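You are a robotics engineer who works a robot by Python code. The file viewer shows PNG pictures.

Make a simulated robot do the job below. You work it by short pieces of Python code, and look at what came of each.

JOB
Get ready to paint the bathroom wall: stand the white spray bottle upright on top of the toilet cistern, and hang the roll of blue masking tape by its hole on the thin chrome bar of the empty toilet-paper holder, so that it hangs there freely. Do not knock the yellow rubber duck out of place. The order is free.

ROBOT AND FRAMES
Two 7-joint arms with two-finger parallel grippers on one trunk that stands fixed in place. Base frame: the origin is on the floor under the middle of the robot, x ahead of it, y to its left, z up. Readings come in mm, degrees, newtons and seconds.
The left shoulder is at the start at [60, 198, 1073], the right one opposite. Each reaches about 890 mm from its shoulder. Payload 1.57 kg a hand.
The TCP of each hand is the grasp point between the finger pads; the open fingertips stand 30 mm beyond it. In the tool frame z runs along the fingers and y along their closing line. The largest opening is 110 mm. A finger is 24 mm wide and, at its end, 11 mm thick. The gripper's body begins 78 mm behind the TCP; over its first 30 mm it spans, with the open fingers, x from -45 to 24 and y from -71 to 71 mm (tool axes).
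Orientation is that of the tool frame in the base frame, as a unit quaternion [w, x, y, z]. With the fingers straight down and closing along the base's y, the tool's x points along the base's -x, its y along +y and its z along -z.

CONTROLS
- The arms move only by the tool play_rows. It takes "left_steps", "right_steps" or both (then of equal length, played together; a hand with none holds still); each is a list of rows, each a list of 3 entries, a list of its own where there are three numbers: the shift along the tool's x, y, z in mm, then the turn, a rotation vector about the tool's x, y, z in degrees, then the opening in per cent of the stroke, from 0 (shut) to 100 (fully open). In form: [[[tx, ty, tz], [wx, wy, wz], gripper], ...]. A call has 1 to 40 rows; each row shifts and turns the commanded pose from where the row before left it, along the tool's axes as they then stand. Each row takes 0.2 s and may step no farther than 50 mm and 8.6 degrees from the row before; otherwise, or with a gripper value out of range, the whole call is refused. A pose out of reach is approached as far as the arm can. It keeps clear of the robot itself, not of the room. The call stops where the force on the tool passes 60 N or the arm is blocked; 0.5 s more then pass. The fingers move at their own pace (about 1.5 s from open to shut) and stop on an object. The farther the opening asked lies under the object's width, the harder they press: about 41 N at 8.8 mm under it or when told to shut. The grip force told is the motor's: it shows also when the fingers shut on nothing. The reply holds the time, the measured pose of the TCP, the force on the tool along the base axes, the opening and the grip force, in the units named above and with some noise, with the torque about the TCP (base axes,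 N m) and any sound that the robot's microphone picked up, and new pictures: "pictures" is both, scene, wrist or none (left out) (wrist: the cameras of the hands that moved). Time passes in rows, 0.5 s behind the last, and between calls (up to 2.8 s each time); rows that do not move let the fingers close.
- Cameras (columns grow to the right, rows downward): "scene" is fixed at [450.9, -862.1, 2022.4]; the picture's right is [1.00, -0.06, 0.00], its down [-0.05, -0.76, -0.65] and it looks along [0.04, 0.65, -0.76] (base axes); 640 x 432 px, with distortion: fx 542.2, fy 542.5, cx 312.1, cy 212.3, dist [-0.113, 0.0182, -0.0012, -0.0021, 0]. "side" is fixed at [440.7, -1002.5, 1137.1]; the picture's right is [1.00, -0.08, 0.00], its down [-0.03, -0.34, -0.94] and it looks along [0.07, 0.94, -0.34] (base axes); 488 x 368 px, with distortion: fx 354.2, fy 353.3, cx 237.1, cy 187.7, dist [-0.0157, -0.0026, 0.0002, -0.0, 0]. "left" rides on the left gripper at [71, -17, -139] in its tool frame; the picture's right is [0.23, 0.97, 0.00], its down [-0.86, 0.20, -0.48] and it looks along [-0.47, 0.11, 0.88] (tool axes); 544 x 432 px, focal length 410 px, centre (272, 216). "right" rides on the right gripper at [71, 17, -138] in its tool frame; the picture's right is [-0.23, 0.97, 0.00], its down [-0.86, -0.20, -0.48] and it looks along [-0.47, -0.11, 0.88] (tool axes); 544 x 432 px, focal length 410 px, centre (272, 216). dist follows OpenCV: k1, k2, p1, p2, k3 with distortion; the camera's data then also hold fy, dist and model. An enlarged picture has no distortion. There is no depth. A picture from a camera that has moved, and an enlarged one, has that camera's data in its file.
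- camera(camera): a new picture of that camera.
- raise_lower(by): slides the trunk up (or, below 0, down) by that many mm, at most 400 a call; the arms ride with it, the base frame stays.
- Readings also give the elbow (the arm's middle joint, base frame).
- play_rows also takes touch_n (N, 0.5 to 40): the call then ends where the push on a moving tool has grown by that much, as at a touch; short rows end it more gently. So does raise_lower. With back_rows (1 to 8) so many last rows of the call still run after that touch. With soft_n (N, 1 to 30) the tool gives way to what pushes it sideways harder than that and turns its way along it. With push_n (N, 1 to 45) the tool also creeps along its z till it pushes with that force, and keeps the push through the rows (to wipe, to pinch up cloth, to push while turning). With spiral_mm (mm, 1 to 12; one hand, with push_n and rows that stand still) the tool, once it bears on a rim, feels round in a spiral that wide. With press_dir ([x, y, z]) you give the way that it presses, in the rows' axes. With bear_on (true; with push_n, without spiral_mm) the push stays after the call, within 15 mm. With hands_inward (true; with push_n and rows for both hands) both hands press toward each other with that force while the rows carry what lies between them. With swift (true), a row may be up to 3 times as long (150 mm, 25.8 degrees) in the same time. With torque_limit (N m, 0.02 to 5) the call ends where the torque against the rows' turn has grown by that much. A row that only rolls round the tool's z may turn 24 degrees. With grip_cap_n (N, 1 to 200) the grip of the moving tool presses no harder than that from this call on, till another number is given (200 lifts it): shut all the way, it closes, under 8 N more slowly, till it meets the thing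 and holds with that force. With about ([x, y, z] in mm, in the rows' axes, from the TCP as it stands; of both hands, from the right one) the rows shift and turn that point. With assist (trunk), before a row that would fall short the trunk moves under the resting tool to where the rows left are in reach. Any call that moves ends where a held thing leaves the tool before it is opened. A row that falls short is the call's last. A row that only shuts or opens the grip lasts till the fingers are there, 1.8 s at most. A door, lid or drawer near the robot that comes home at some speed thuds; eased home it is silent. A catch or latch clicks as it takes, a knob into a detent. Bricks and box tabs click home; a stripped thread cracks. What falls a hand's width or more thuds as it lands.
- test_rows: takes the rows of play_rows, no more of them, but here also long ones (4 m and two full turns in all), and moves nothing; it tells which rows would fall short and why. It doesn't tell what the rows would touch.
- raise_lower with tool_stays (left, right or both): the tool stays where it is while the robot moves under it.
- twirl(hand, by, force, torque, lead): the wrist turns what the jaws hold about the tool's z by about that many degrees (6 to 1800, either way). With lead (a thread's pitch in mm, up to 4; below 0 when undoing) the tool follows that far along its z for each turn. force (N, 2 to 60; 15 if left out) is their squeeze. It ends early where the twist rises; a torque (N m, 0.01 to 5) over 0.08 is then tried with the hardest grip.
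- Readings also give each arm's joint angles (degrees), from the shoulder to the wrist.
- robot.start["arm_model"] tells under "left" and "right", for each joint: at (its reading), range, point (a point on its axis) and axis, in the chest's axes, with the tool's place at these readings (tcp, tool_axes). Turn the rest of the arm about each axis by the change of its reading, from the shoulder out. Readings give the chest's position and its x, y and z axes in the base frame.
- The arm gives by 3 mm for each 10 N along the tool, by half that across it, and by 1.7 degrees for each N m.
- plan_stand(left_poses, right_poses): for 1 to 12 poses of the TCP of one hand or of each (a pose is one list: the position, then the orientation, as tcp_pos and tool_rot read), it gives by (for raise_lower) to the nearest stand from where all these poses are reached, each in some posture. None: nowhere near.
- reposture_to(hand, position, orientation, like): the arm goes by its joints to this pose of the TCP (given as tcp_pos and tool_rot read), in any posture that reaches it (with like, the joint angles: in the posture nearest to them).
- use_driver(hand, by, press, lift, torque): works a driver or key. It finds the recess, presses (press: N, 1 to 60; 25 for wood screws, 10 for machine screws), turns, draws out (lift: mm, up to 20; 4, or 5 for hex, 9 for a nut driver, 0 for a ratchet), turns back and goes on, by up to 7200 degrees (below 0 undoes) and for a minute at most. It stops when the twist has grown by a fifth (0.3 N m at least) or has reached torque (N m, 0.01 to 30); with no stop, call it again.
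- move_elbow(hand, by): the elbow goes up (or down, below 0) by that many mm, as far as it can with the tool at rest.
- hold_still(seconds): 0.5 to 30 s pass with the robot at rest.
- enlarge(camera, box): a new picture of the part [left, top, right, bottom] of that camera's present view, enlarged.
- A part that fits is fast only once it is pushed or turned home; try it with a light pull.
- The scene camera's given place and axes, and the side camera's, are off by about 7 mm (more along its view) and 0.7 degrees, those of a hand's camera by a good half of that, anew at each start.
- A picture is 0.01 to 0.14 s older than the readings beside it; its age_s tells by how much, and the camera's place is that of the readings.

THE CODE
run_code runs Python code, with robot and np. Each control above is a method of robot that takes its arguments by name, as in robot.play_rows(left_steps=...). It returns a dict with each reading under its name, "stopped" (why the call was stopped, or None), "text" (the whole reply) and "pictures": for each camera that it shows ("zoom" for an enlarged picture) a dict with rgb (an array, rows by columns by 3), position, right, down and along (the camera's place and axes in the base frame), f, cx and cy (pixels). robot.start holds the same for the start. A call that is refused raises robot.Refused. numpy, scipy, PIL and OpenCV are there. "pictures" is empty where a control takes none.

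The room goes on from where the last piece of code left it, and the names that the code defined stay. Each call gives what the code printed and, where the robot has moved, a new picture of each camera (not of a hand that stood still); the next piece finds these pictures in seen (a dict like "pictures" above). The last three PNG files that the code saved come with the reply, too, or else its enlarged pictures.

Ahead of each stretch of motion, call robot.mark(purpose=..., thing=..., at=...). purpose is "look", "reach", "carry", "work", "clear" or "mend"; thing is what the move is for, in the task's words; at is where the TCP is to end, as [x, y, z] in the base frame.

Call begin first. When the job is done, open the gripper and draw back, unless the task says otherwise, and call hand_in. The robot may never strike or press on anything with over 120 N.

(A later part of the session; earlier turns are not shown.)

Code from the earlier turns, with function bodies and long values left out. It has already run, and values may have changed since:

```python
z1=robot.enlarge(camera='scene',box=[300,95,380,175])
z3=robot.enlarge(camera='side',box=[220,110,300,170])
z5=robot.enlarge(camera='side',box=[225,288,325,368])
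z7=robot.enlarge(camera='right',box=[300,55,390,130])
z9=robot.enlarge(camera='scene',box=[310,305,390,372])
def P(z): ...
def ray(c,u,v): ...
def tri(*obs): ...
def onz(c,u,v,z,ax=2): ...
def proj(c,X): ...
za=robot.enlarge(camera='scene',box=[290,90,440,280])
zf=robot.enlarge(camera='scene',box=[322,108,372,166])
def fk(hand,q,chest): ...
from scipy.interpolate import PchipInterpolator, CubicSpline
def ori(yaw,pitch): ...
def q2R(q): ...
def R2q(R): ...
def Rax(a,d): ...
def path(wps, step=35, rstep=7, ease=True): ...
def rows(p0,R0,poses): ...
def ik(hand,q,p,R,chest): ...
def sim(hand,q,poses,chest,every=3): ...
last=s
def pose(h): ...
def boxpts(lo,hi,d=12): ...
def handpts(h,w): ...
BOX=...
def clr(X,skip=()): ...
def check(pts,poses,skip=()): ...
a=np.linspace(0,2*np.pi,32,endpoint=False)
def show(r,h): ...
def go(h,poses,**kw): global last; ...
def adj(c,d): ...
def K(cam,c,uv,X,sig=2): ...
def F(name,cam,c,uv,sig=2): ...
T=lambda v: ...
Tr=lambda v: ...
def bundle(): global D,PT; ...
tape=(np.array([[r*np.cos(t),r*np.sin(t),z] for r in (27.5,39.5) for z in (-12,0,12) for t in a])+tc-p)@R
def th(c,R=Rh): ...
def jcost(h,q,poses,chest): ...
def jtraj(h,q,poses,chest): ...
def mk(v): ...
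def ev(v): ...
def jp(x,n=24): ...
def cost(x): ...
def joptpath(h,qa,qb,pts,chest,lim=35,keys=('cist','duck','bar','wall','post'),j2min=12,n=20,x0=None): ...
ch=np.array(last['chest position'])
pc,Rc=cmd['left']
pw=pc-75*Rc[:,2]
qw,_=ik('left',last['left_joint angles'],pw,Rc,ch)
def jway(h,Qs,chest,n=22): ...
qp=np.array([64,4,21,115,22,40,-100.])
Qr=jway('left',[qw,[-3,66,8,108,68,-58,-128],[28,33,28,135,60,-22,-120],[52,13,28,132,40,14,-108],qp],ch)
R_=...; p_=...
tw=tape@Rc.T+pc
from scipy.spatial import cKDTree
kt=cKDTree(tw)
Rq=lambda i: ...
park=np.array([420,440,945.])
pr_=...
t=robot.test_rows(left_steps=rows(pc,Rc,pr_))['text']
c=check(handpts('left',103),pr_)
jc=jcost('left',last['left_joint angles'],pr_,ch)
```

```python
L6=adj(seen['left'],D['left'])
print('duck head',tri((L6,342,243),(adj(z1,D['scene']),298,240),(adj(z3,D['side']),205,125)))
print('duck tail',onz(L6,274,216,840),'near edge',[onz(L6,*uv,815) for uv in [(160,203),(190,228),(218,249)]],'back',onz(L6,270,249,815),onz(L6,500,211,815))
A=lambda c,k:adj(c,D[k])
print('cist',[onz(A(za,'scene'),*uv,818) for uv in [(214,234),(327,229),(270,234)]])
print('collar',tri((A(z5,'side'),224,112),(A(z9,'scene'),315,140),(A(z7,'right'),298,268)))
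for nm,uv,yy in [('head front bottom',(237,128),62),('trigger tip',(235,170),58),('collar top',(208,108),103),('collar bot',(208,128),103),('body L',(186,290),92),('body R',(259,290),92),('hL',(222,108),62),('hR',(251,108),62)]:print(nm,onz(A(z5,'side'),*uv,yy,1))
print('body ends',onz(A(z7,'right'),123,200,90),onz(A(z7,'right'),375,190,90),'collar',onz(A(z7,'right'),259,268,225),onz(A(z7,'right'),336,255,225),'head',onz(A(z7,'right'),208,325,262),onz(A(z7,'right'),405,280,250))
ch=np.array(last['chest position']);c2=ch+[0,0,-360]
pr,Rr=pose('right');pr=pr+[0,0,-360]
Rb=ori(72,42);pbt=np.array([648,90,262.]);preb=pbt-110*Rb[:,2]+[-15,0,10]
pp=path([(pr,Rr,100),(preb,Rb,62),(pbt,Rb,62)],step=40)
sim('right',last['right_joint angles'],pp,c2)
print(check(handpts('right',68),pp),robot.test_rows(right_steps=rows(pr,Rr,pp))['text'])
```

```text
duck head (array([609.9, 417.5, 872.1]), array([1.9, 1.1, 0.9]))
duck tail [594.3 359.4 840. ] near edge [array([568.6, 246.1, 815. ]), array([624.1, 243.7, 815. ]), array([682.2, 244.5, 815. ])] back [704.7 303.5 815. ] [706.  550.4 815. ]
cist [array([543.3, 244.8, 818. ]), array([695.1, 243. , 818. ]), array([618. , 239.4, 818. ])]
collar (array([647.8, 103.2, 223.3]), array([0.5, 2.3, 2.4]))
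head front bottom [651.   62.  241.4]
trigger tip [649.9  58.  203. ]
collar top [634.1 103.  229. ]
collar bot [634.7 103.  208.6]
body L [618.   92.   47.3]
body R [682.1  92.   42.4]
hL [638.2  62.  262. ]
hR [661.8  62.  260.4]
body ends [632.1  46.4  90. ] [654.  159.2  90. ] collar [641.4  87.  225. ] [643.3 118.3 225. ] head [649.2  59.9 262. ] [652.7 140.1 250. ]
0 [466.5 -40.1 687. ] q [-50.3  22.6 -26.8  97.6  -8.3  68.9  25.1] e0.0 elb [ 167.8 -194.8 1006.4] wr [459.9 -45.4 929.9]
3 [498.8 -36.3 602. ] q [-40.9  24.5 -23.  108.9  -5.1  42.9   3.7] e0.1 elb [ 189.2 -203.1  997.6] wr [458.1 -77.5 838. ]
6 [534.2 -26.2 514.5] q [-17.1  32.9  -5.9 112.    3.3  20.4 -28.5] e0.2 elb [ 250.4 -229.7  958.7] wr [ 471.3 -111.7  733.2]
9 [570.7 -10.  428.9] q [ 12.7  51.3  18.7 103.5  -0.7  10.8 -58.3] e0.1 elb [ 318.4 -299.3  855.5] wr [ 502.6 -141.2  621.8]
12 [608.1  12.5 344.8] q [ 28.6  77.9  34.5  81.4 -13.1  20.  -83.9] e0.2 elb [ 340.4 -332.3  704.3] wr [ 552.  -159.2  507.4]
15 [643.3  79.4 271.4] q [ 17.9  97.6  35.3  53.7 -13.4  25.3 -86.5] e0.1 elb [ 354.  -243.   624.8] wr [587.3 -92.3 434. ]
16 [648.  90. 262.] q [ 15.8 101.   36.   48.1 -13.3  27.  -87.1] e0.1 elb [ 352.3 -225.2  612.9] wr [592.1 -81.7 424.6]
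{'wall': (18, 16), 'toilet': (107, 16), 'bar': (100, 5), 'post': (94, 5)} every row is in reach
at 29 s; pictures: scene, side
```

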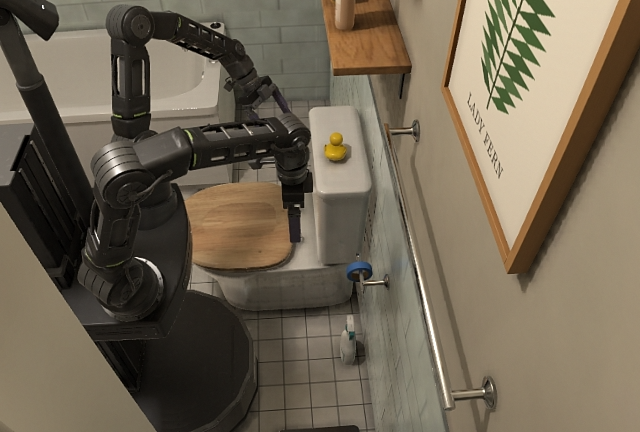

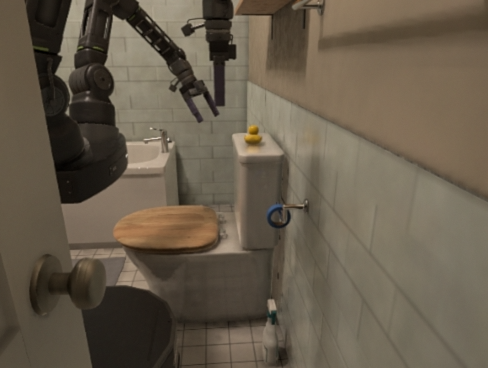

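```python
Rb=ori(73,42);pbt=np.array([648.5,93,262.]);preb=pbt-95*Rb[:,2]+[-8,0,12]
robot.mark(purpose='reach',thing='white spray bottle',at=pbt.tolist())
last=robot.raise_lower(by=-360);print(last['text'])
cmd={h:pose(h) for h in ('left','right')};ch=np.array(last['chest position'])
pp=path([(*cmd['right'],100),(preb,Rb,60)],step=40)
t=robot.test_rows(right_steps=rows(*cmd['right'],pp+[(pbt,Rb,60)]))['text'];print(t,check(handpts('right',80),pp))
if last['stopped'] is None and t=='every row is in reach':
    r=go('right',pp)
    zs8=robot.enlarge(camera='side',box=[205,258,345,368]);zt8=robot.enlarge(camera='scene',box=[300,285,400,375])
```

```text
clock: 33.6
left_tcp_pos: [419.5, 437.2, 586.0]
left_tool_rot: [0.266, 0.307, 0.913, -0.038]
left_wrist_force: [-0.6, -0.6, 1.1]
left_moment: [0.04, 0.04, 0.0]
left_gripper_width: 102.1
left_grip_force: 0.1
left_joint angles: [54.3, 0.7, 8.9, 118.2, 25.0, 40.7, -103.8]
left_elbow: [87.3, 332.0, 993.5]
right_tcp_pos: [457.8, -40.7, 701.8]
right_tool_rot: [-0.001, 0.0, 1.0, 0.0]
right_wrist_force: [0.3, 0.4, -0.5]
right_moment: [-0.01, -0.01, 0.0]
right_gripper_width: 109.9
right_grip_force: 0.1
right_joint angles: [-51.4, 22.4, -27.2, 95.1, -8.4, 73.7, 28.2]
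right_elbow: [166.0, -194.9, 1003.1]
trunk travel left (down, up): [-162.0, 428.0]
chest position: [0.0, 0.7, 712.4]
chest axes: [[1.0, 0.0, -0.0011], [0.0, 1.0, -0.001], [0.0011, 0.001, 1.0]]
every row is in reach {'wall': (43, 13), 'bar': (88, 6), 'post': (82, 6)}
clock: 37.1
left_tcp_pos: [418.8, 437.5, 585.5]
left_tool_rot: [0.266, 0.307, 0.913, -0.038]
left_wrist_force: [0.6, 0.5, -0.3]
left_moment: [-0.02, -0.02, 0.02]
left_gripper_width: 102.1
left_grip_force: 0.0
left_joint angles: [54.4, 0.7, 8.9, 118.3, 25.2, 40.7, -104.0]
left_elbow: [84.3, 327.7, 991.5]
right_tcp_pos: [622.4, 22.3, 338.0]
right_tool_rot: [0.329, -0.543, 0.734, 0.242]
right_wrist_force: [-0.6, -0.1, -0.1]
right_moment: [0.03, -0.02, 0.0]
right_gripper_width: 67.2
right_grip_force: 0.0
right_joint angles: [26.3, 80.7, 34.6, 75.5, -12.3, 23.0, -85.2]
right_elbow: [348.9, -318.3, 695.5]
right joints allow a turn about the tool's z of: [300.0, -120.0]
trunk travel left (down, up): [-162.0, 428.0]
chest position: [0.4, 0.4, 712.5]
chest axes: [[1.0, 0.0, -0.0017], [0.0, 1.0, -0.0006], [0.0017, 0.0006, 1.0]]
cmd [619.9  25.5 337.6] rot err [ 0.2 -0.2 -0.1]
at 37 s; pictures: scene, right, left, side, 100_zoom.png, 101_zoom.png
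```

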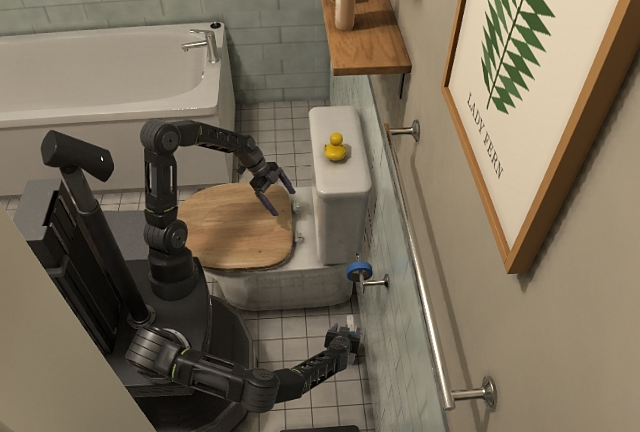

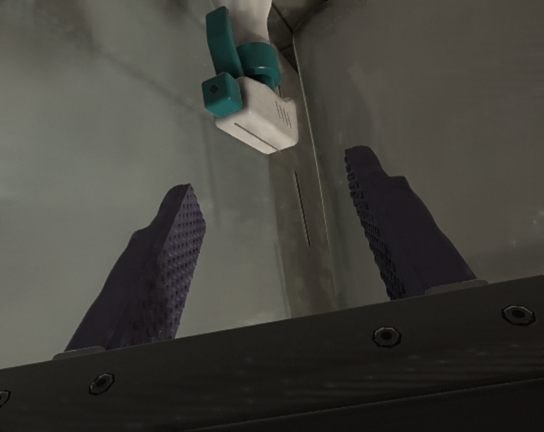

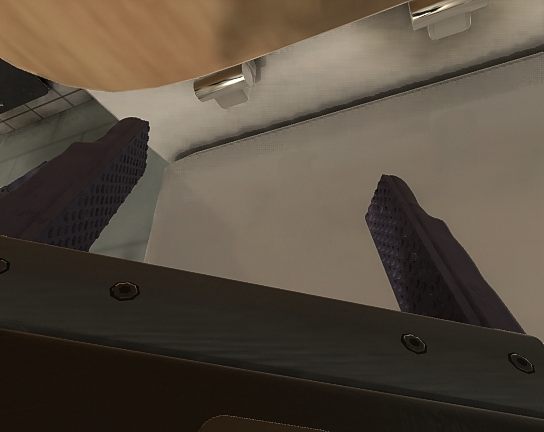

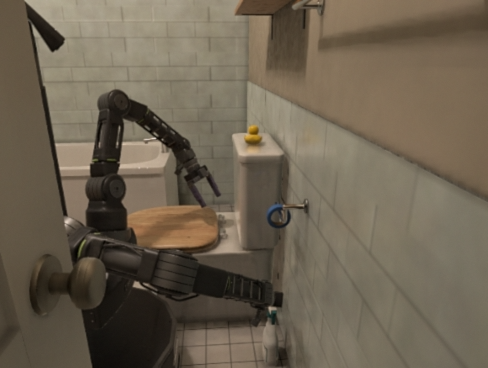

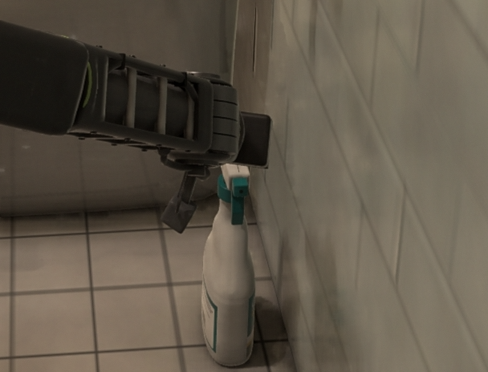

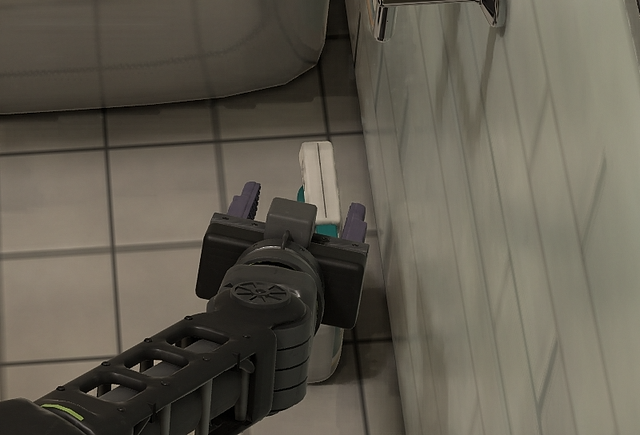

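```python
R1=seen['right'];p,R=pose('right');w=last['right_gripper_width']
zr=robot.enlarge(camera='right',box=[150,0,360,167])
for n in('nozzle','headf','headb'):print(n,proj(A(R1,'right'),PT[n]))
F('nozzle','right',R1,(213,89),1.5);F('headf','right',R1,(235,123),1.5);F('headb','right',R1,(277,150),2)
K('right',R1,(191,184),T([12,-w/2,30]),3);K('right',R1,(207,227),T([-12,-w/2,30]),3);K('right',R1,(344,149),T([12,w/2,30]),3)
bundle()
print('collar',tri((A(z5,'side'),224,118),(A(R1,'right'),258,62),(A(z7,'right'),298,268)))
print('collar top',onz(A(R1,'right'),266,77,88,1),'head lower edge',onz(A(R1,'right'),250,77,662,0),onz(A(R1,'right'),280,96,664,0))
print('wall',[onz(A(z9,'scene'),*uv,0) for uv in [(398,182),(418,327)]])
```

```text
nozzle [216.   87.3]
headf [236.4 120. ]
headb [281.9 146.5]
rms 0.46677311001449434 max 1.8485903582677992
{'scene': array([-0.6,  1.4, -4.5,  0.2,  0. ,  0.3]), 'side': array([-4.9, -0.4, -1.5,  0.3, -0. ,  0.1]), 'left': array([ 2.9,  3.4,  2.4, -0.2,  0.1, -0. ]), 'right': array([-0.3, -4.1,  0.7, -0.3, -0. ,  0.1])}
postend [650.8 -29.7 721.4]
flange [721.7 -29.8 720.3]
bend [654.5 -26.2 670.6]
tip [656.  112.1 680.3]
nozzle [652.   45.9 257.4]
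headf [651.3  62.2 270.3]
headb [655.9 130.9 262.7]
tape [658.4 527.8 841.4]
duckhead [610.7 418.7 872.4]
collar (array([649. , 104.4, 213.8]), array([2.5, 2.5, 0.7]))
collar top [638.6  88.  234.9] head lower edge [662.  119.2 208.9] [664.  180.4 195.3]
wall [array([726.8, 189.5,   0. ]), array([726.4,  87.9,   0. ])]
at 37 s; pictures: 103_zoom.png
```

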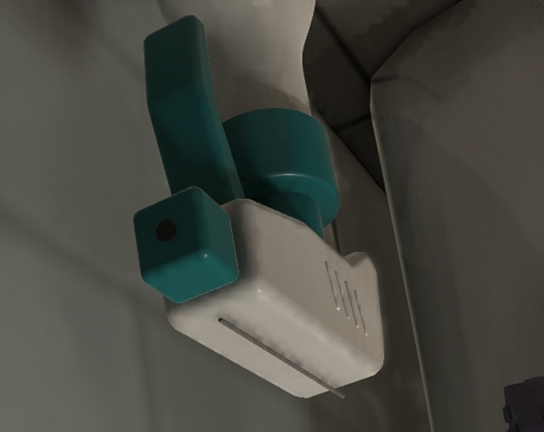

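```python
zra=A(zr,'right')
hf,hb=PT['headf'],PT['headb'];dh=hb-hf;dh[2]=0;dh/=np.linalg.norm(dh);nh=np.array([-dh[1],dh[0],0]);print('head yaw',np.degrees(np.arctan2(dh[1],dh[0])))
def onpl(c,u_,v_,p0_,n_):
    o_,d_=ray(c,u_,v_);return o_+d_*((p0_-o_)@n_)/(d_@n_)
for uv in [(246,200),(305,222),(340,255),(368,256),(383,358),(262,292),(345,295)]:print(uv,onpl(zra,*uv,hf+11.5*nh,nh))
print('collar rim',onz(zra,280,175,88,1),onz(zra,272,109,88,1))
pbt=np.array([650,90,263.])
print([pbt+Rb@np.array(v_) for v_ in [(12,0,30),(-12,0,30),(12,0,-15),(-12,0,0)]],check(handpts('right',60),[(pbt,Rb,0)]))
```

```text
head yaw 86.18135924112707
(246, 200) [639.6  59.6 249. ]
(305, 222) [642.1  97.7 234.7]
(340, 255) [643.9 123.4 231.4]
(368, 256) [645.9 154.  217.3]
(383, 358) [645.4 147.  252.5]
(262, 292) [639.6  59.4 270. ]
(345, 295) [643.7 120.5 244.4]
collar rim [642.4  88.  226.8] [641.3  88.  209.3]
[array([654.2, 103.6, 234. ]), array([658.9, 119. , 251.8]), array([644.4,  71.7, 264.1]), array([652.3,  97.7, 271.9])] {'wall': (15, 0), 'toilet': (108, 0)}
at 37 s; pictures: none, as the robot has not moved
```

```python
cmd['right']=(pose('right')[0],Rb);pbt=np.array([649.5,91,262.])
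robot.mark(purpose='reach',thing='white spray bottle',at=pbt.tolist())
r=go('right',path([(*cmd['right'],60),(pbt,Rb,54)],step=22))
R2=robot.camera(camera='right')['pictures']['right']
for n in('nozzle','headf','headb'):print(n,proj(A(R2,'right'),PT[n]))
zt9=robot.enlarge(camera='scene',box=[300,285,400,375]);zs9=robot.enlarge(camera='side',box=[205,258,345,368])
```

```text
clock: 39.0
left_tcp_pos: [418.8, 437.7, 585.4]
left_tool_rot: [0.266, 0.307, 0.913, -0.038]
left_wrist_force: [-0.2, 0.7, 0.3]
left_moment: [0.0, -0.02, -0.01]
left_gripper_width: 102.1
left_grip_force: 0.1
left_joint angles: [54.4, 0.7, 8.9, 118.3, 25.2, 40.6, -104.0]
left_elbow: [84.3, 327.7, 991.5]
right_tcp_pos: [648.2, 91.9, 261.7]
right_tool_rot: [0.329, -0.542, 0.734, 0.243]
right_wrist_force: [0.8, -0.6, 0.5]
right_moment: [0.0, -0.01, 0.02]
right_gripper_width: 60.2
right_grip_force: 0.1
right_joint angles: [15.2, 101.2, 36.2, 46.7, -12.5, 28.5, -88.3]
right_elbow: [353.9, -221.4, 612.8]
right joints allow a turn about the tool's z of: [290.0, -100.0]
trunk travel left (down, up): [-162.0, 428.0]
chest position: [0.4, 0.6, 712.5]
chest axes: [[1.0, 0.0, -0.0017], [0.0, 1.0, -0.0009], [0.0017, 0.0009, 1.0]]
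cmd [649.5  91.  262. ] rot err [ 0.3 -0.1 -0.1]
nozzle [190.9 186.3]
headf [229.6 235.5]
headb [295.5 236.7]
at 39 s; pictures: scene, right, side, 106_zoom.png, 107_zoom.png
```

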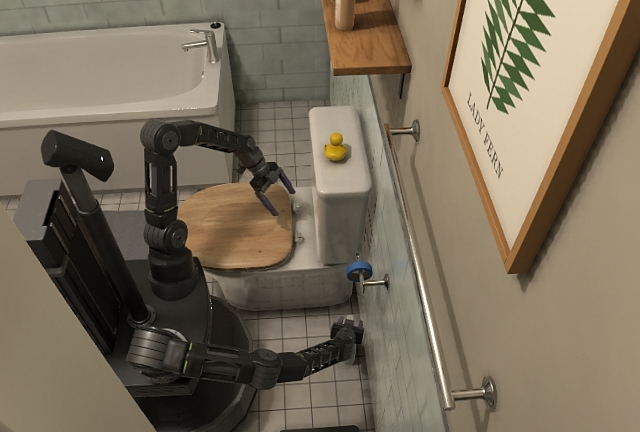

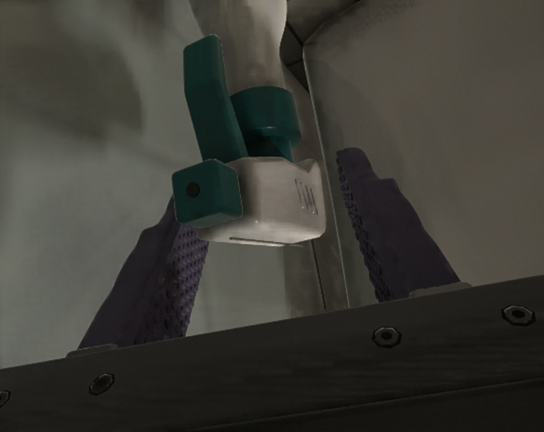

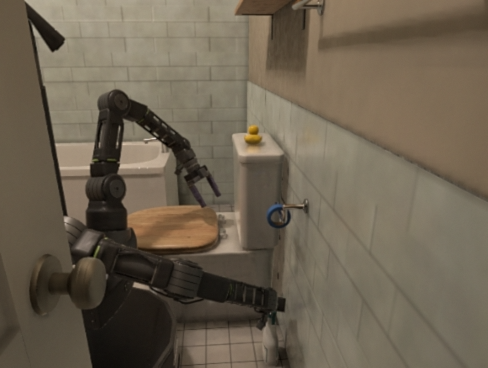

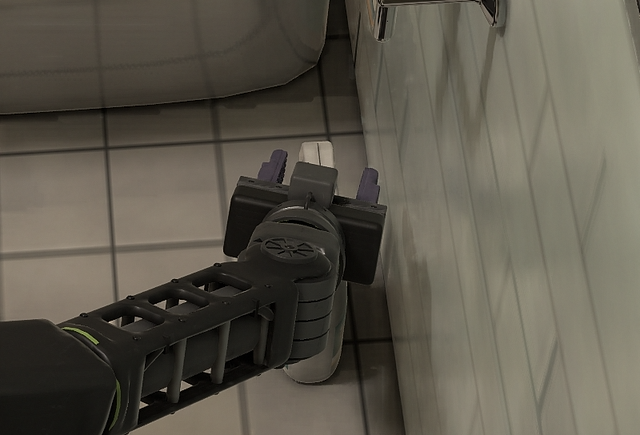

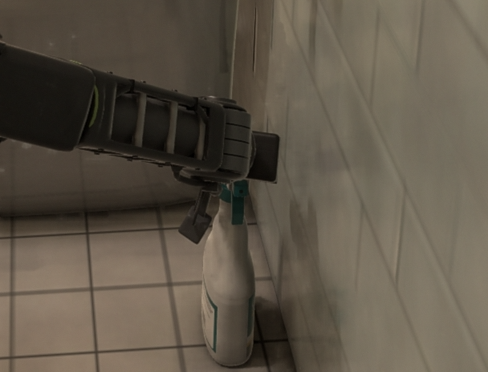

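```python
r=go('right',[(pbt,Rb,0)],grip_cap_n=200)
zs10=robot.enlarge(camera='side',box=[205,258,345,368])
```

```text
clock: 40.1
left_tcp_pos: [418.8, 437.6, 585.4]
left_tool_rot: [0.266, 0.307, 0.913, -0.038]
left_wrist_force: [0.2, 0.5, -0.5]
left_mean force: [-0.05, 0.09, 0.04]
left_moment: [-0.01, 0.02, -0.02]
left_gripper_width: 102.1
left_grip_force: 0.1
left_joint angles: [54.4, 0.7, 8.9, 118.3, 25.2, 40.6, -104.0]
left_elbow: [89.8, 332.3, 990.8]
right_tcp_pos: [648.9, 91.9, 262.6]
right_tool_rot: [0.326, -0.543, 0.735, 0.242]
right_wrist_force: [-1.4, -0.7, 0.5]
right_mean force: [-0.21, -0.2, 0.52]
right_moment: [0.0, 0.02, 0.03]
right_gripper_width: 23.7
right_grip_force: 40.9
right_joint angles: [14.9, 101.0, 35.9, 46.7, -12.5, 28.6, -87.8]
right_elbow: [351.7, -220.9, 615.3]
right joints allow a turn about the tool's z of: [290.0, -100.0]
trunk travel left (down, up): [-162.0, 428.0]
chest position: [0.4, 0.6, 712.5]
chest axes: [[1.0, -0.0001, -0.0016], [0.0001, 1.0, -0.0009], [0.0016, 0.0009, 1.0]]
cmd [649.5  91.  262. ] rot err [-0.1  0.1 -0. ]
at 40 s; pictures: scene, right, side, 110_zoom.png
```

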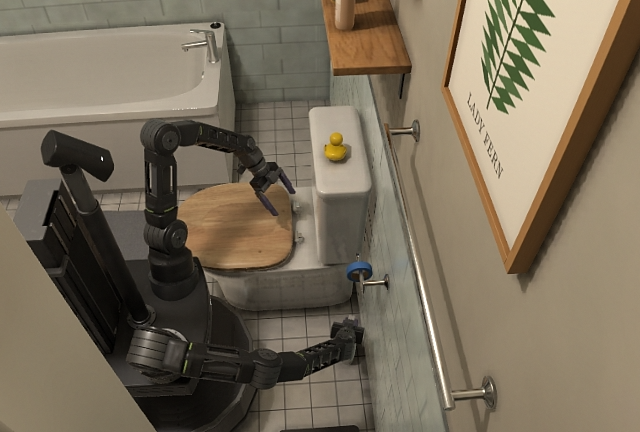

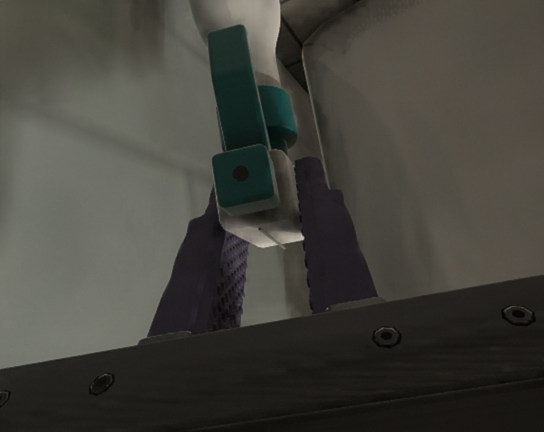

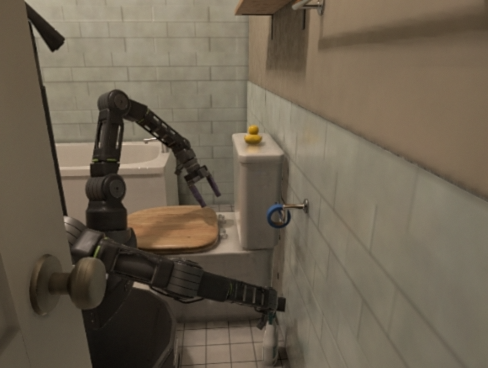

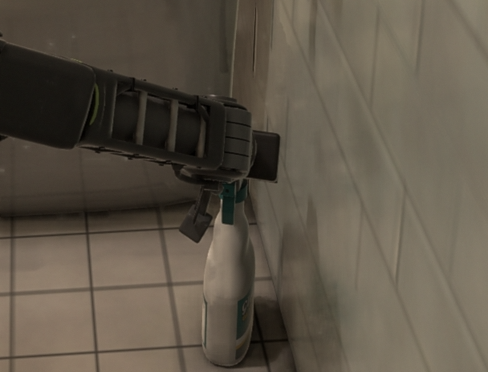

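```python
Rg_img=seen['right']
p,R=pose('right');ub=np.array([np.cos(np.radians(73)),np.sin(np.radians(73)),0]);vb=np.array([-ub[1],ub[0],0])
bc=p+12.5*ub;bc[2]=0;bc_t=R.T@(bc-p)
se=lambda t:np.sign(t)*abs(t)**.75
bot=(np.array([bc+ra*se(np.cos(t))*ub+rb*se(np.sin(t))*vb+[0,0,z] for z,ra,rb in [(0,55,30),(30,55,30),(60,55,30),(90,55,30),(120,54,30),(150,42,27),(180,22,18),(210,50,16),(240,55,13),(270,55,13)] for t in a])-p)@R
BOX['tape']=([613,42,605],[697,74,690]);BOX['base']=([-300,-300,0],[340,300,410])
allb=np.vstack([bot,handpts('right',24)])
Rm=ori(45,42);pm=np.array([510,90,752.]);Rp=ori(15,42)
def bp(c,R=Rp):return np.array(c,float)-R@bc_t
p1=path([(pbt,Rb,0),(pbt+[-5,-1,35],Rb,0),(np.array([560,80,440.]),ori(60,42),0),(np.array([515,82,590.]),ori(50,42),0),(pm,Rm,0)],step=34)
up=np.array([0,0,360.])
p2=path([(pm+up,Rm,0),(bp([590,255,852]),ori(22,42),0),(bp([622,300,836]),Rp,0)],step=30)
q=sim('right',last['right_joint angles'],p1,ch);q=sim('right',q,p2,ch+up)
print(check(allb,p1),check(allb,[(pm+up*k/10,Rm,0) for k in range(11)]),check(allb,p2))
t=robot.test_rows(right_steps=rows(pbt,Rb,p1)+rows(pm+up,Rm,p2+[(bp([622,300,815]),Rp,0)]))['text'];print(t)
if t=='every row is in reach':
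    robot.mark(purpose='carry',thing='white spray bottle',at=bp([622,300,818]).tolist())
    r=go('right',p1)
    zs11=robot.enlarge(camera='side',box=[160,140,330,290])
```

```text
0 [647.6  90.6 279.1] q [ 15.4  97.7  35.2  51.  -12.5  27.4 -86. ] e0.0 elb [ 355.2 -230.9  626. ] wr [594.8 -82.1 441.7]
3 [609.   84.7 364.7] q [ 17.   76.1  30.3  83.9 -10.    9.4 -72.8] e0.0 elb [ 357.5 -281.6  729.2] wr [538.1 -81.4 527.3]
6 [555.2  80.  451.8] q [ 12.   55.4  26.8 108.9  -1.6  -5.  -62.5] e0.0 elb [ 328.2 -288.1  838.2] wr [462.6 -75.  614.4]
9 [521.3  81.2 548.6] q [  0.8  35.4  22.8 121.5  11.   -6.8 -54.7] e0.1 elb [ 264.7 -268.   934.1] wr [411.7 -62.5 711.2]
12 [512.2  84.  648.3] q [-27.2  19.3   0.2 121.7  22.    4.3 -47.9] e0.1 elb [ 179.7 -236.1  995.8] wr [391.7 -50.7 810.8]
15 [510.   89.2 740. ] q [-57.3  13.1 -26.2 114.7   6.3  17.9 -23.1] e0.0 elb [ 126.8 -227.6 1013.8] wr [383.1 -39.3 902.5]
16 [510.  90. 752.] q [-59.5  12.6 -27.8 113.4   4.1  19.7 -20.3] e0.0 elb [ 123.1 -228.4 1014.5] wr [382.2 -37.7 914.6]
0 [ 513.7  104.1 1112.6] q [-63.   15.2 -29.9 111.7   1.5  19.1 -14.3] e0.0 elb [ 125.1 -213.1 1375.2] wr [ 382.   -19.4 1275.1]
3 [ 541.   180.  1114.3] q [-75.9  33.2 -39.9  97.3  -1.3  21.4   8.5] e0.0 elb [ 127.9 -112.6 1362.4] wr [ 389.2   82.2 1276.8]
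6 [ 577.7  252.6 1114.6] q [-77.   54.  -45.   73.4   2.3  32.7  24.4] e0.1 elb [ 143.1  -17.8 1309.9] wr [ 410.   185.1 1277.1]
9 [ 609.4  297.1 1098.6] q [-70.6  69.8 -47.   48.9   4.2  44.7  34.3] e0.0 elb [ 182.3   27.9 1244.5] wr [ 434.9  250.3 1261.1]
{'wall': (17, 0), 'cist': (97, 16), 'toilet': (83, 0), 'bar': (90, 12), 'post': (102, 10), 'tape': (59, 16), 'base': (119, 6)} {'cist': (97, 9), 'shelf': (146, 10), 'rail': (141, 10), 'toilet': (106, 0), 'bar': (82, 3), 'post': (143, 6), 'tape': (59, 0)} {'wall': (45, 9), 'cist': (17, 9), 'duck': (21, 9), 'shelf': (80, 9), 'rail': (140, 0)}
every row is in reach
clock: 44.0
left_tcp_pos: [418.9, 437.7, 585.2]
left_tool_rot: [0.266, 0.307, 0.913, -0.038]
left_wrist_force: [0.0, -0.1, -0.4]
left_moment: [0.02, 0.01, 0.0]
left_gripper_width: 102.1
left_grip_force: 0.2
left_joint angles: [54.4, 0.8, 8.9, 118.3, 25.1, 40.6, -104.0]
left_elbow: [89.8, 332.3, 990.8]
right_tcp_pos: [508.6, 90.8, 751.6]
right_tool_rot: [0.374, -0.35, 0.845, 0.153]
right_wrist_force: [0.3, 0.6, -8.5]
right_moment: [-0.02, 0.04, 0.0]
right_gripper_width: 23.6
right_grip_force: 41.0
right_joint angles: [-64.9, 12.8, -33.3, 113.9, 6.8, 19.7, -22.4]
right_elbow: [119.8, -224.7, 1015.5]
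right joints allow a turn about the tool's z of: [240.0, -210.0]
trunk travel left (down, up): [-162.0, 428.0]
chest position: [0.2, 0.7, 712.8]
chest axes: [[1.0, 0.0, -0.0015], [0.0, 1.0, -0.001], [0.0015, 0.001, 1.0]]
cmd [510.  90. 752.] rot err [-0.4  0.1 -0.1]
at 44 s; pictures: scene, right, side, 114_zoom.png
```

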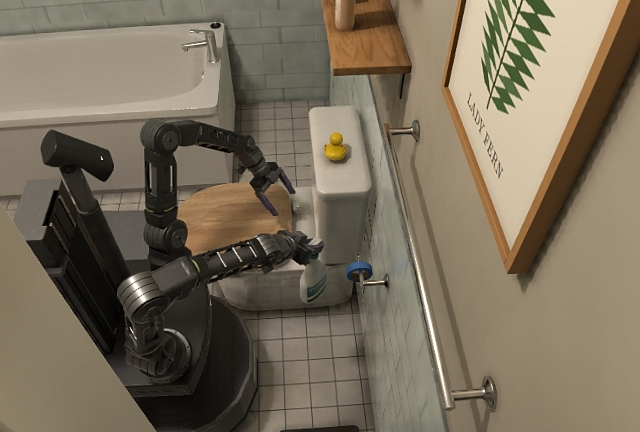

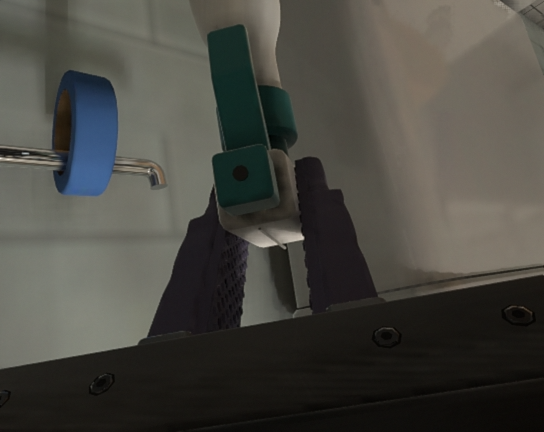

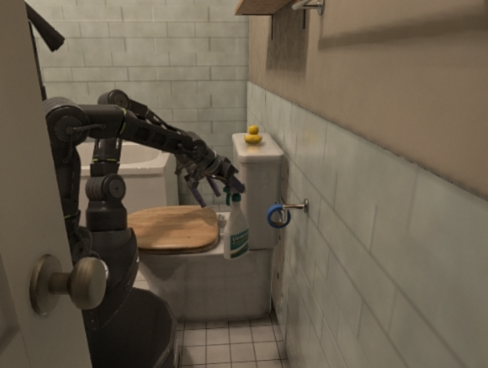

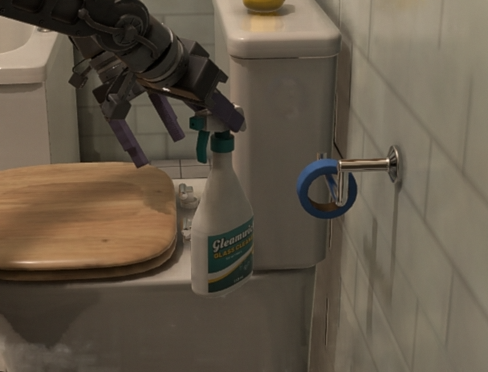

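```python
last=robot.raise_lower(by=360);print(last['stopped'],last['right_tcp_pos'],last['right_wrist_force'],last['right_gripper_width'])
cmd={h:pose(h) for h in ('left','right')};ch=np.array(last['chest position'])
cmd['right']=(cmd['right'][0],Rm)
p2=path([(*cmd['right'],0),(bp([590,255,852]),ori(22,42),0),(bp([622,300,834]),Rp,0)],step=30)
t=robot.test_rows(right_steps=rows(*cmd['right'],p2+[(bp([622,300,815]),Rp,0)]))['text'];print(t,check(allb,p2))
im=robot.enlarge(camera='scene',box=[322,108,372,166])['pictures']['zoom']['rgb'].astype(int)
def yel(im):
    im=im.astype(int);m=(im[...,0]-im[...,2]>90)&(im[...,1]-im[...,2]>70);m[:,500:]=0;return np.argwhere(m).mean(0)
dd=np.linalg.norm(yel(im)-yel(P(zf)['rgb']));print('duck shift px',dd)
if last['stopped'] is None and t=='every row is in reach' and dd<6:
    r=go('right',p2)
zs12=robot.enlarge(camera='side',box=[190,70,330,175]);zt12=robot.enlarge(camera='scene',box=[290,105,400,205])
L7=robot.camera(camera='left')['pictures']['left'];zl7=robot.enlarge(camera='left',box=[100,120,400,358])
```

```text
None [509.6, 91.1, 1110.9] [0.9, 0.4, -7.6] 23.6
every row is in reach {'wall': (45, 9), 'cist': (15, 9), 'duck': (21, 9), 'shelf': (81, 9), 'rail': (141, 0)}
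duck shift px 0.861177474462942
clock: 52.1
left_tcp_pos: [418.7, 438.5, 945.5]
left_tool_rot: [0.266, 0.307, 0.913, -0.038]
left_wrist_force: [0.3, 0.4, 0.1]
left_moment: [0.01, 0.02, 0.0]
left_gripper_width: 102.1
left_grip_force: 0.0
left_joint angles: [52.5, 0.5, 7.1, 118.5, 25.1, 40.5, -103.9]
left_elbow: [86.5, 329.2, 1356.1]
right_tcp_pos: [608.7, 297.2, 1096.8]
right_tool_rot: [0.403, -0.121, 0.905, 0.054]
right_wrist_force: [0.0, -0.2, -8.2]
right_moment: [-0.02, 0.1, 0.01]
right_gripper_width: 23.6
right_grip_force: 41.3
right_joint angles: [-72.9, 69.9, -50.7, 51.8, 8.8, 43.2, 32.1]
right_elbow: [176.7, 31.5, 1247.9]
right joints allow a turn about the tool's z of: [150.0, -230.0]
trunk travel left (down, up): [-522.0, 68.0]
chest position: [1.6, 1.6, 1074.8]
chest axes: [[1.0, 0.0, -0.0017], [0.0, 1.0, -0.0021], [0.0017, 0.0021, 1.0]]
cmd [ 609.4  297.1 1096.6] rot err [ 0.  -0.   0.2]
at 52 s; pictures: scene, right, left, side, 120_zoom.png, 121_zoom.png, 123_zoom.png
```

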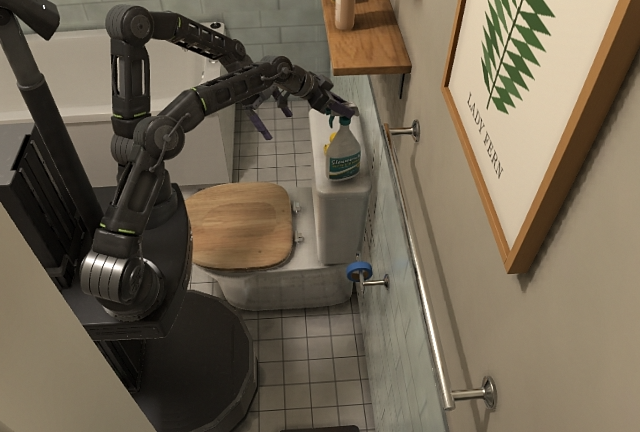

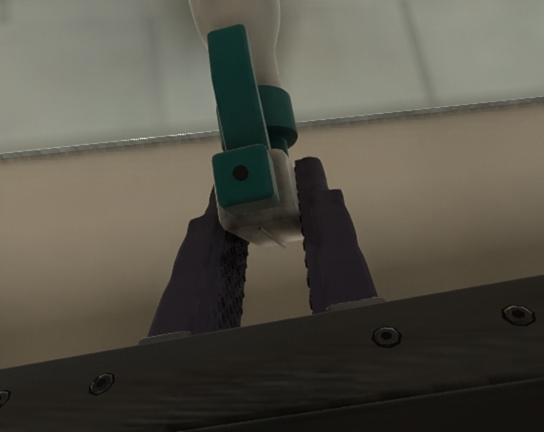

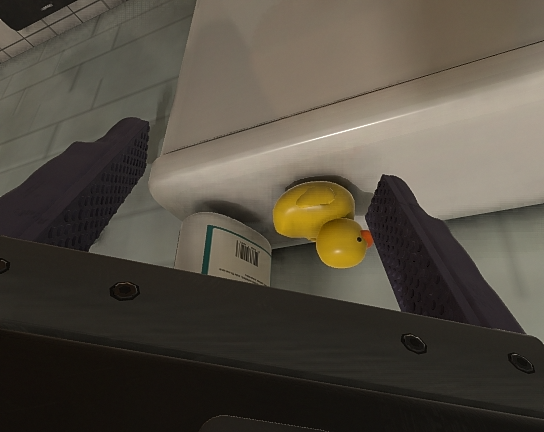

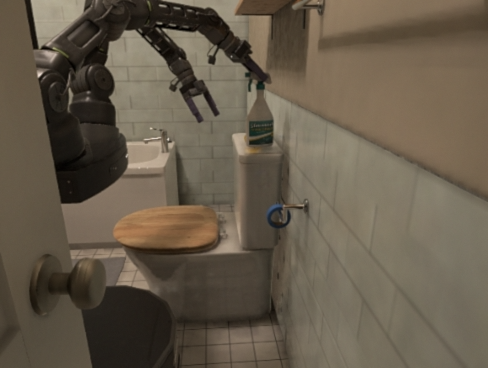

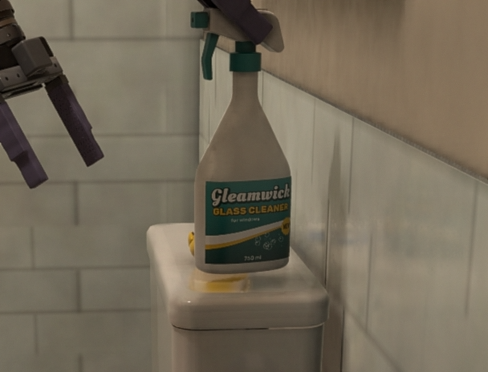

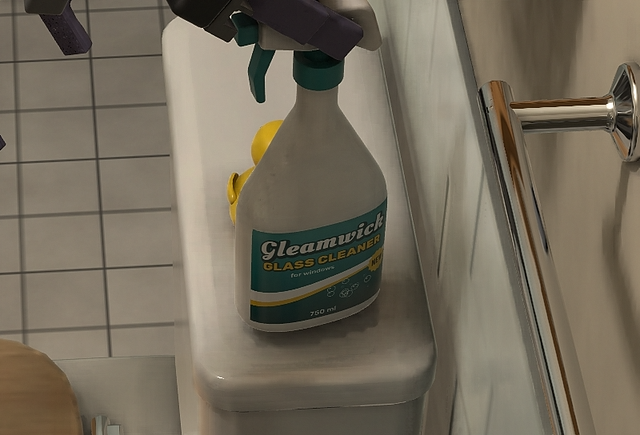

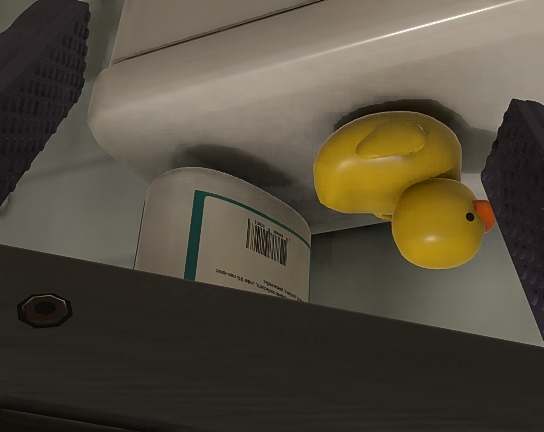

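```python
print('base front',[onz(A(zt12,'scene'),*uv,834) for uv in [(275,332),(320,326),(365,306)]],'base back',[onz(A(zl7,'left'),*uv,834) for uv in [(190,168),(250,184),(300,215)]])
r=go('right',path([(*cmd['right'],0),(bp([622,300,812]),Rp,0)],step=2.5,ease=False),touch_n=6)
zl8=robot.enlarge(camera='left',box=[100,120,400,358]);zs13=robot.enlarge(camera='side',box=[190,70,330,175])
```

```text
base front [array([593.9, 270.7, 834. ]), array([626.1, 274.3, 834. ]), array([660.1, 291.7, 834. ])] base back [array([576.6, 298.2, 834. ]), array([603., 319., 834.]), array([645.9, 328.3, 834. ])]
clock: 54.6
left_tcp_pos: [418.7, 438.5, 945.5]
left_tool_rot: [0.266, 0.307, 0.913, -0.038]
left_wrist_force: [0.0, 0.4, 0.0]
left_moment: [0.03, 0.03, -0.02]
left_gripper_width: 102.1
left_grip_force: 0.0
left_joint angles: [52.5, 0.6, 7.1, 118.5, 25.1, 40.5, -103.9]
left_elbow: [86.5, 329.2, 1356.1]
right_tcp_pos: [609.6, 298.5, 1080.2]
right_tool_rot: [0.403, -0.121, 0.905, 0.054]
right_wrist_force: [0.2, 0.1, -5.7]
right_moment: [-0.05, 0.01, 0.02]
right_gripper_width: 23.6
right_grip_force: 41.2
right_joint angles: [-73.6, 70.4, -50.5, 54.4, 8.7, 40.6, 32.8]
right_elbow: [171.8, 35.2, 1247.4]
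right joints allow a turn about the tool's z of: [160.0, -230.0]
trunk travel left (down, up): [-523.0, 67.0]
chest position: [1.5, 1.5, 1074.8]
chest axes: [[1.0, 0.0, -0.0016], [0.0, 1.0, -0.0021], [0.0016, 0.0021, 1.0]]
stopped in row 9 (right hand): the force on the tool changed by as much as was asked; the commanded pose now lies on the row's line, as far along as the tool got
cmd [ 609.6  298.5 1080.2] rot err [0. 0. 0.]
at 55 s; pictures: scene, right, side, 126_zoom.png, 127_zoom.png
```

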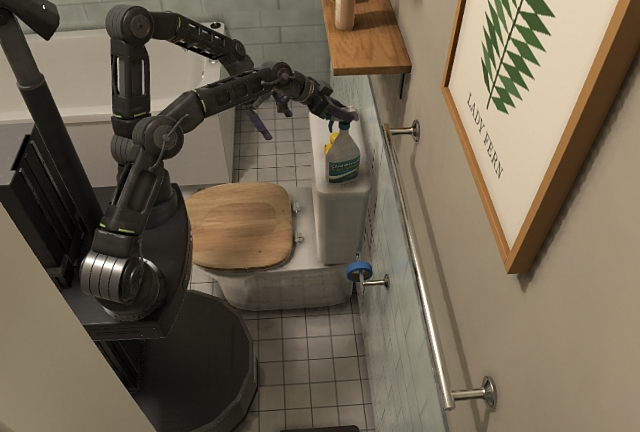

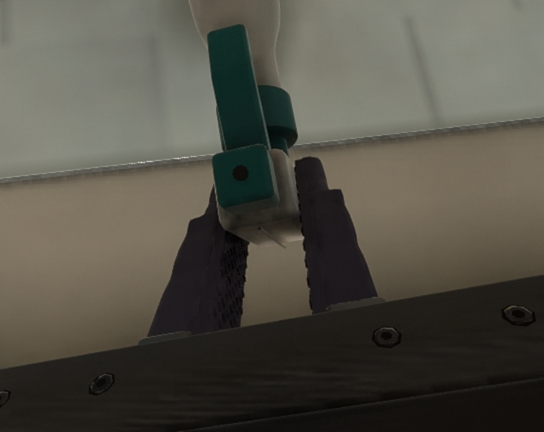

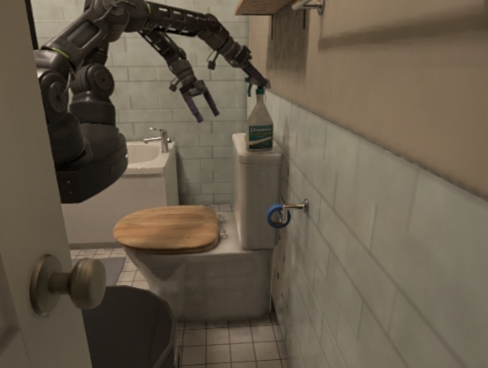

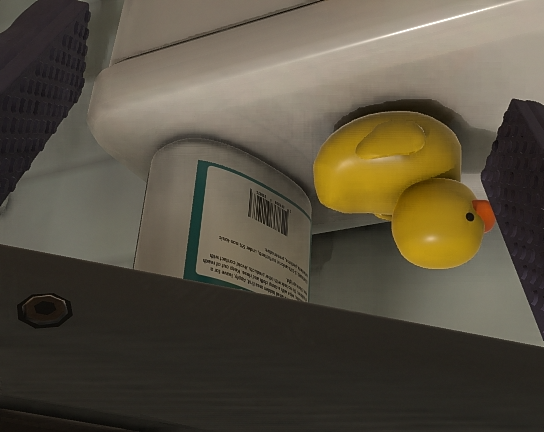

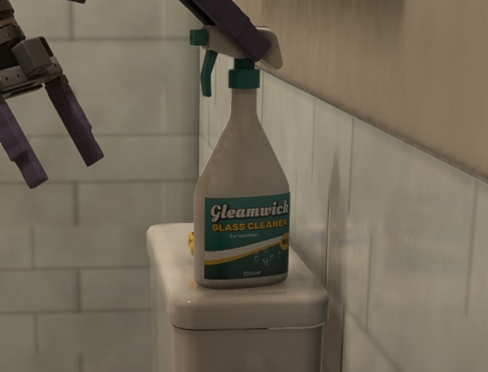

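```python
pc,Rc=cmd['right'];pd=pc+[0,0,-1.0]
end=pd+np.array([-125,-45,70.])
pw_=path([(pd,Rc,65),(pd-60*Rc[:,2],Rc,65),(end,Rc,65)],step=28)
t=robot.test_rows(right_steps=rows(pc,Rc,pw_))['text'];print(t,check(handpts('right',72),pw_))
if t=='every row is in reach':
    robot.mark(purpose='clear',thing='white spray bottle',at=end.tolist())
    r=go('right',[(pd,Rc,0),(pd,Rc,65)]+pw_)
    zl9=robot.enlarge(camera='left',box=[100,120,400,358]);zs14=robot.enlarge(camera='side',box=[180,60,360,245]);zt14=robot.enlarge(camera='scene',box=[290,95,420,300])
```

```text
every row is in reach {'wall': (78, 0), 'shelf': (92, 0)}
clock: 58.2
left_tcp_pos: [418.4, 438.5, 945.6]
left_tool_rot: [0.266, 0.307, 0.913, -0.038]
left_wrist_force: [0.1, 0.1, 1.5]
left_moment: [0.0, 0.0, 0.01]
left_gripper_width: 102.1
left_grip_force: 0.1
left_joint angles: [52.5, 0.7, 7.1, 118.4, 25.1, 40.5, -103.9]
left_elbow: [87.7, 327.9, 1354.0]
right_tcp_pos: [484.1, 251.3, 1148.5]
right_tool_rot: [0.403, -0.116, 0.906, 0.051]
right_wrist_force: [-0.9, -0.3, -0.3]
right_moment: [0.03, -0.02, -0.02]
right_gripper_width: 71.9
right_grip_force: 0.1
right_joint angles: [-96.8, 50.3, -55.4, 83.3, -3.1, 39.8, 40.9]
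right_elbow: [58.0, -23.2, 1332.2]
right joints allow a turn about the tool's z of: [0.0, -240.0]
trunk travel left (down, up): [-523.0, 67.0]
chest position: [1.4, 3.0, 1073.8]
chest axes: [[1.0, 0.0, -0.0008], [0.0, 1.0, -0.0017], [0.0008, 0.0017, 1.0]]
cmd [ 484.6  253.5 1149.2] rot err [-0.1  0.  -0.7]
at 58 s; pictures: scene, right, side, 131_zoom.png, 132_zoom.png, 133_zoom.png
```

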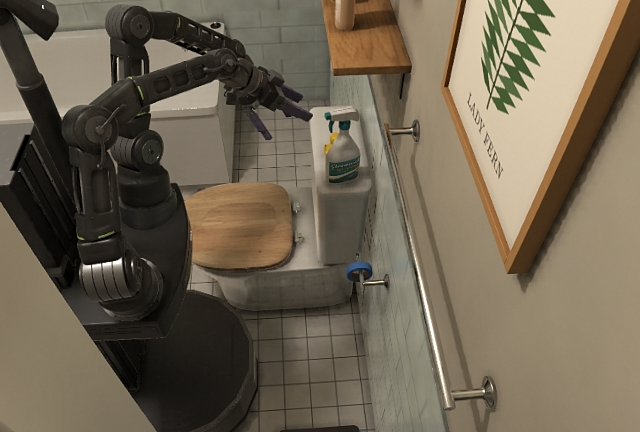

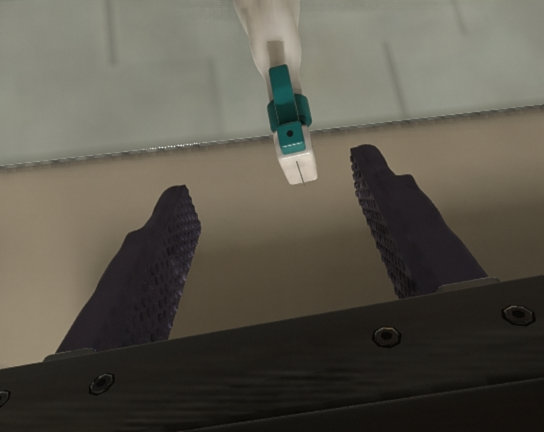

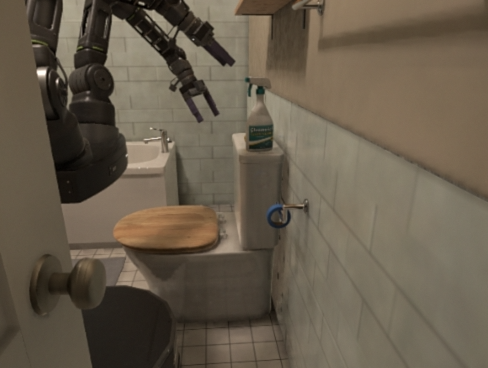

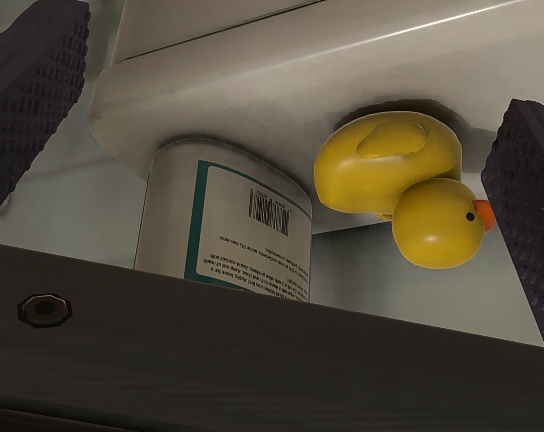

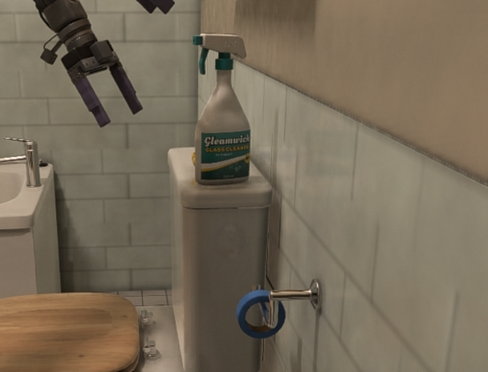

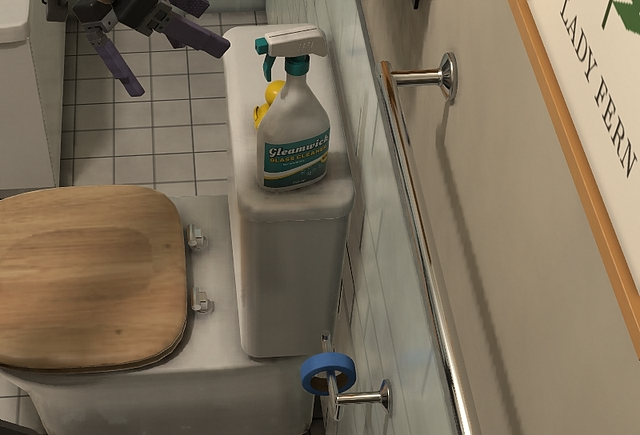

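Request:
hand_in()

```text
Handed in.
```

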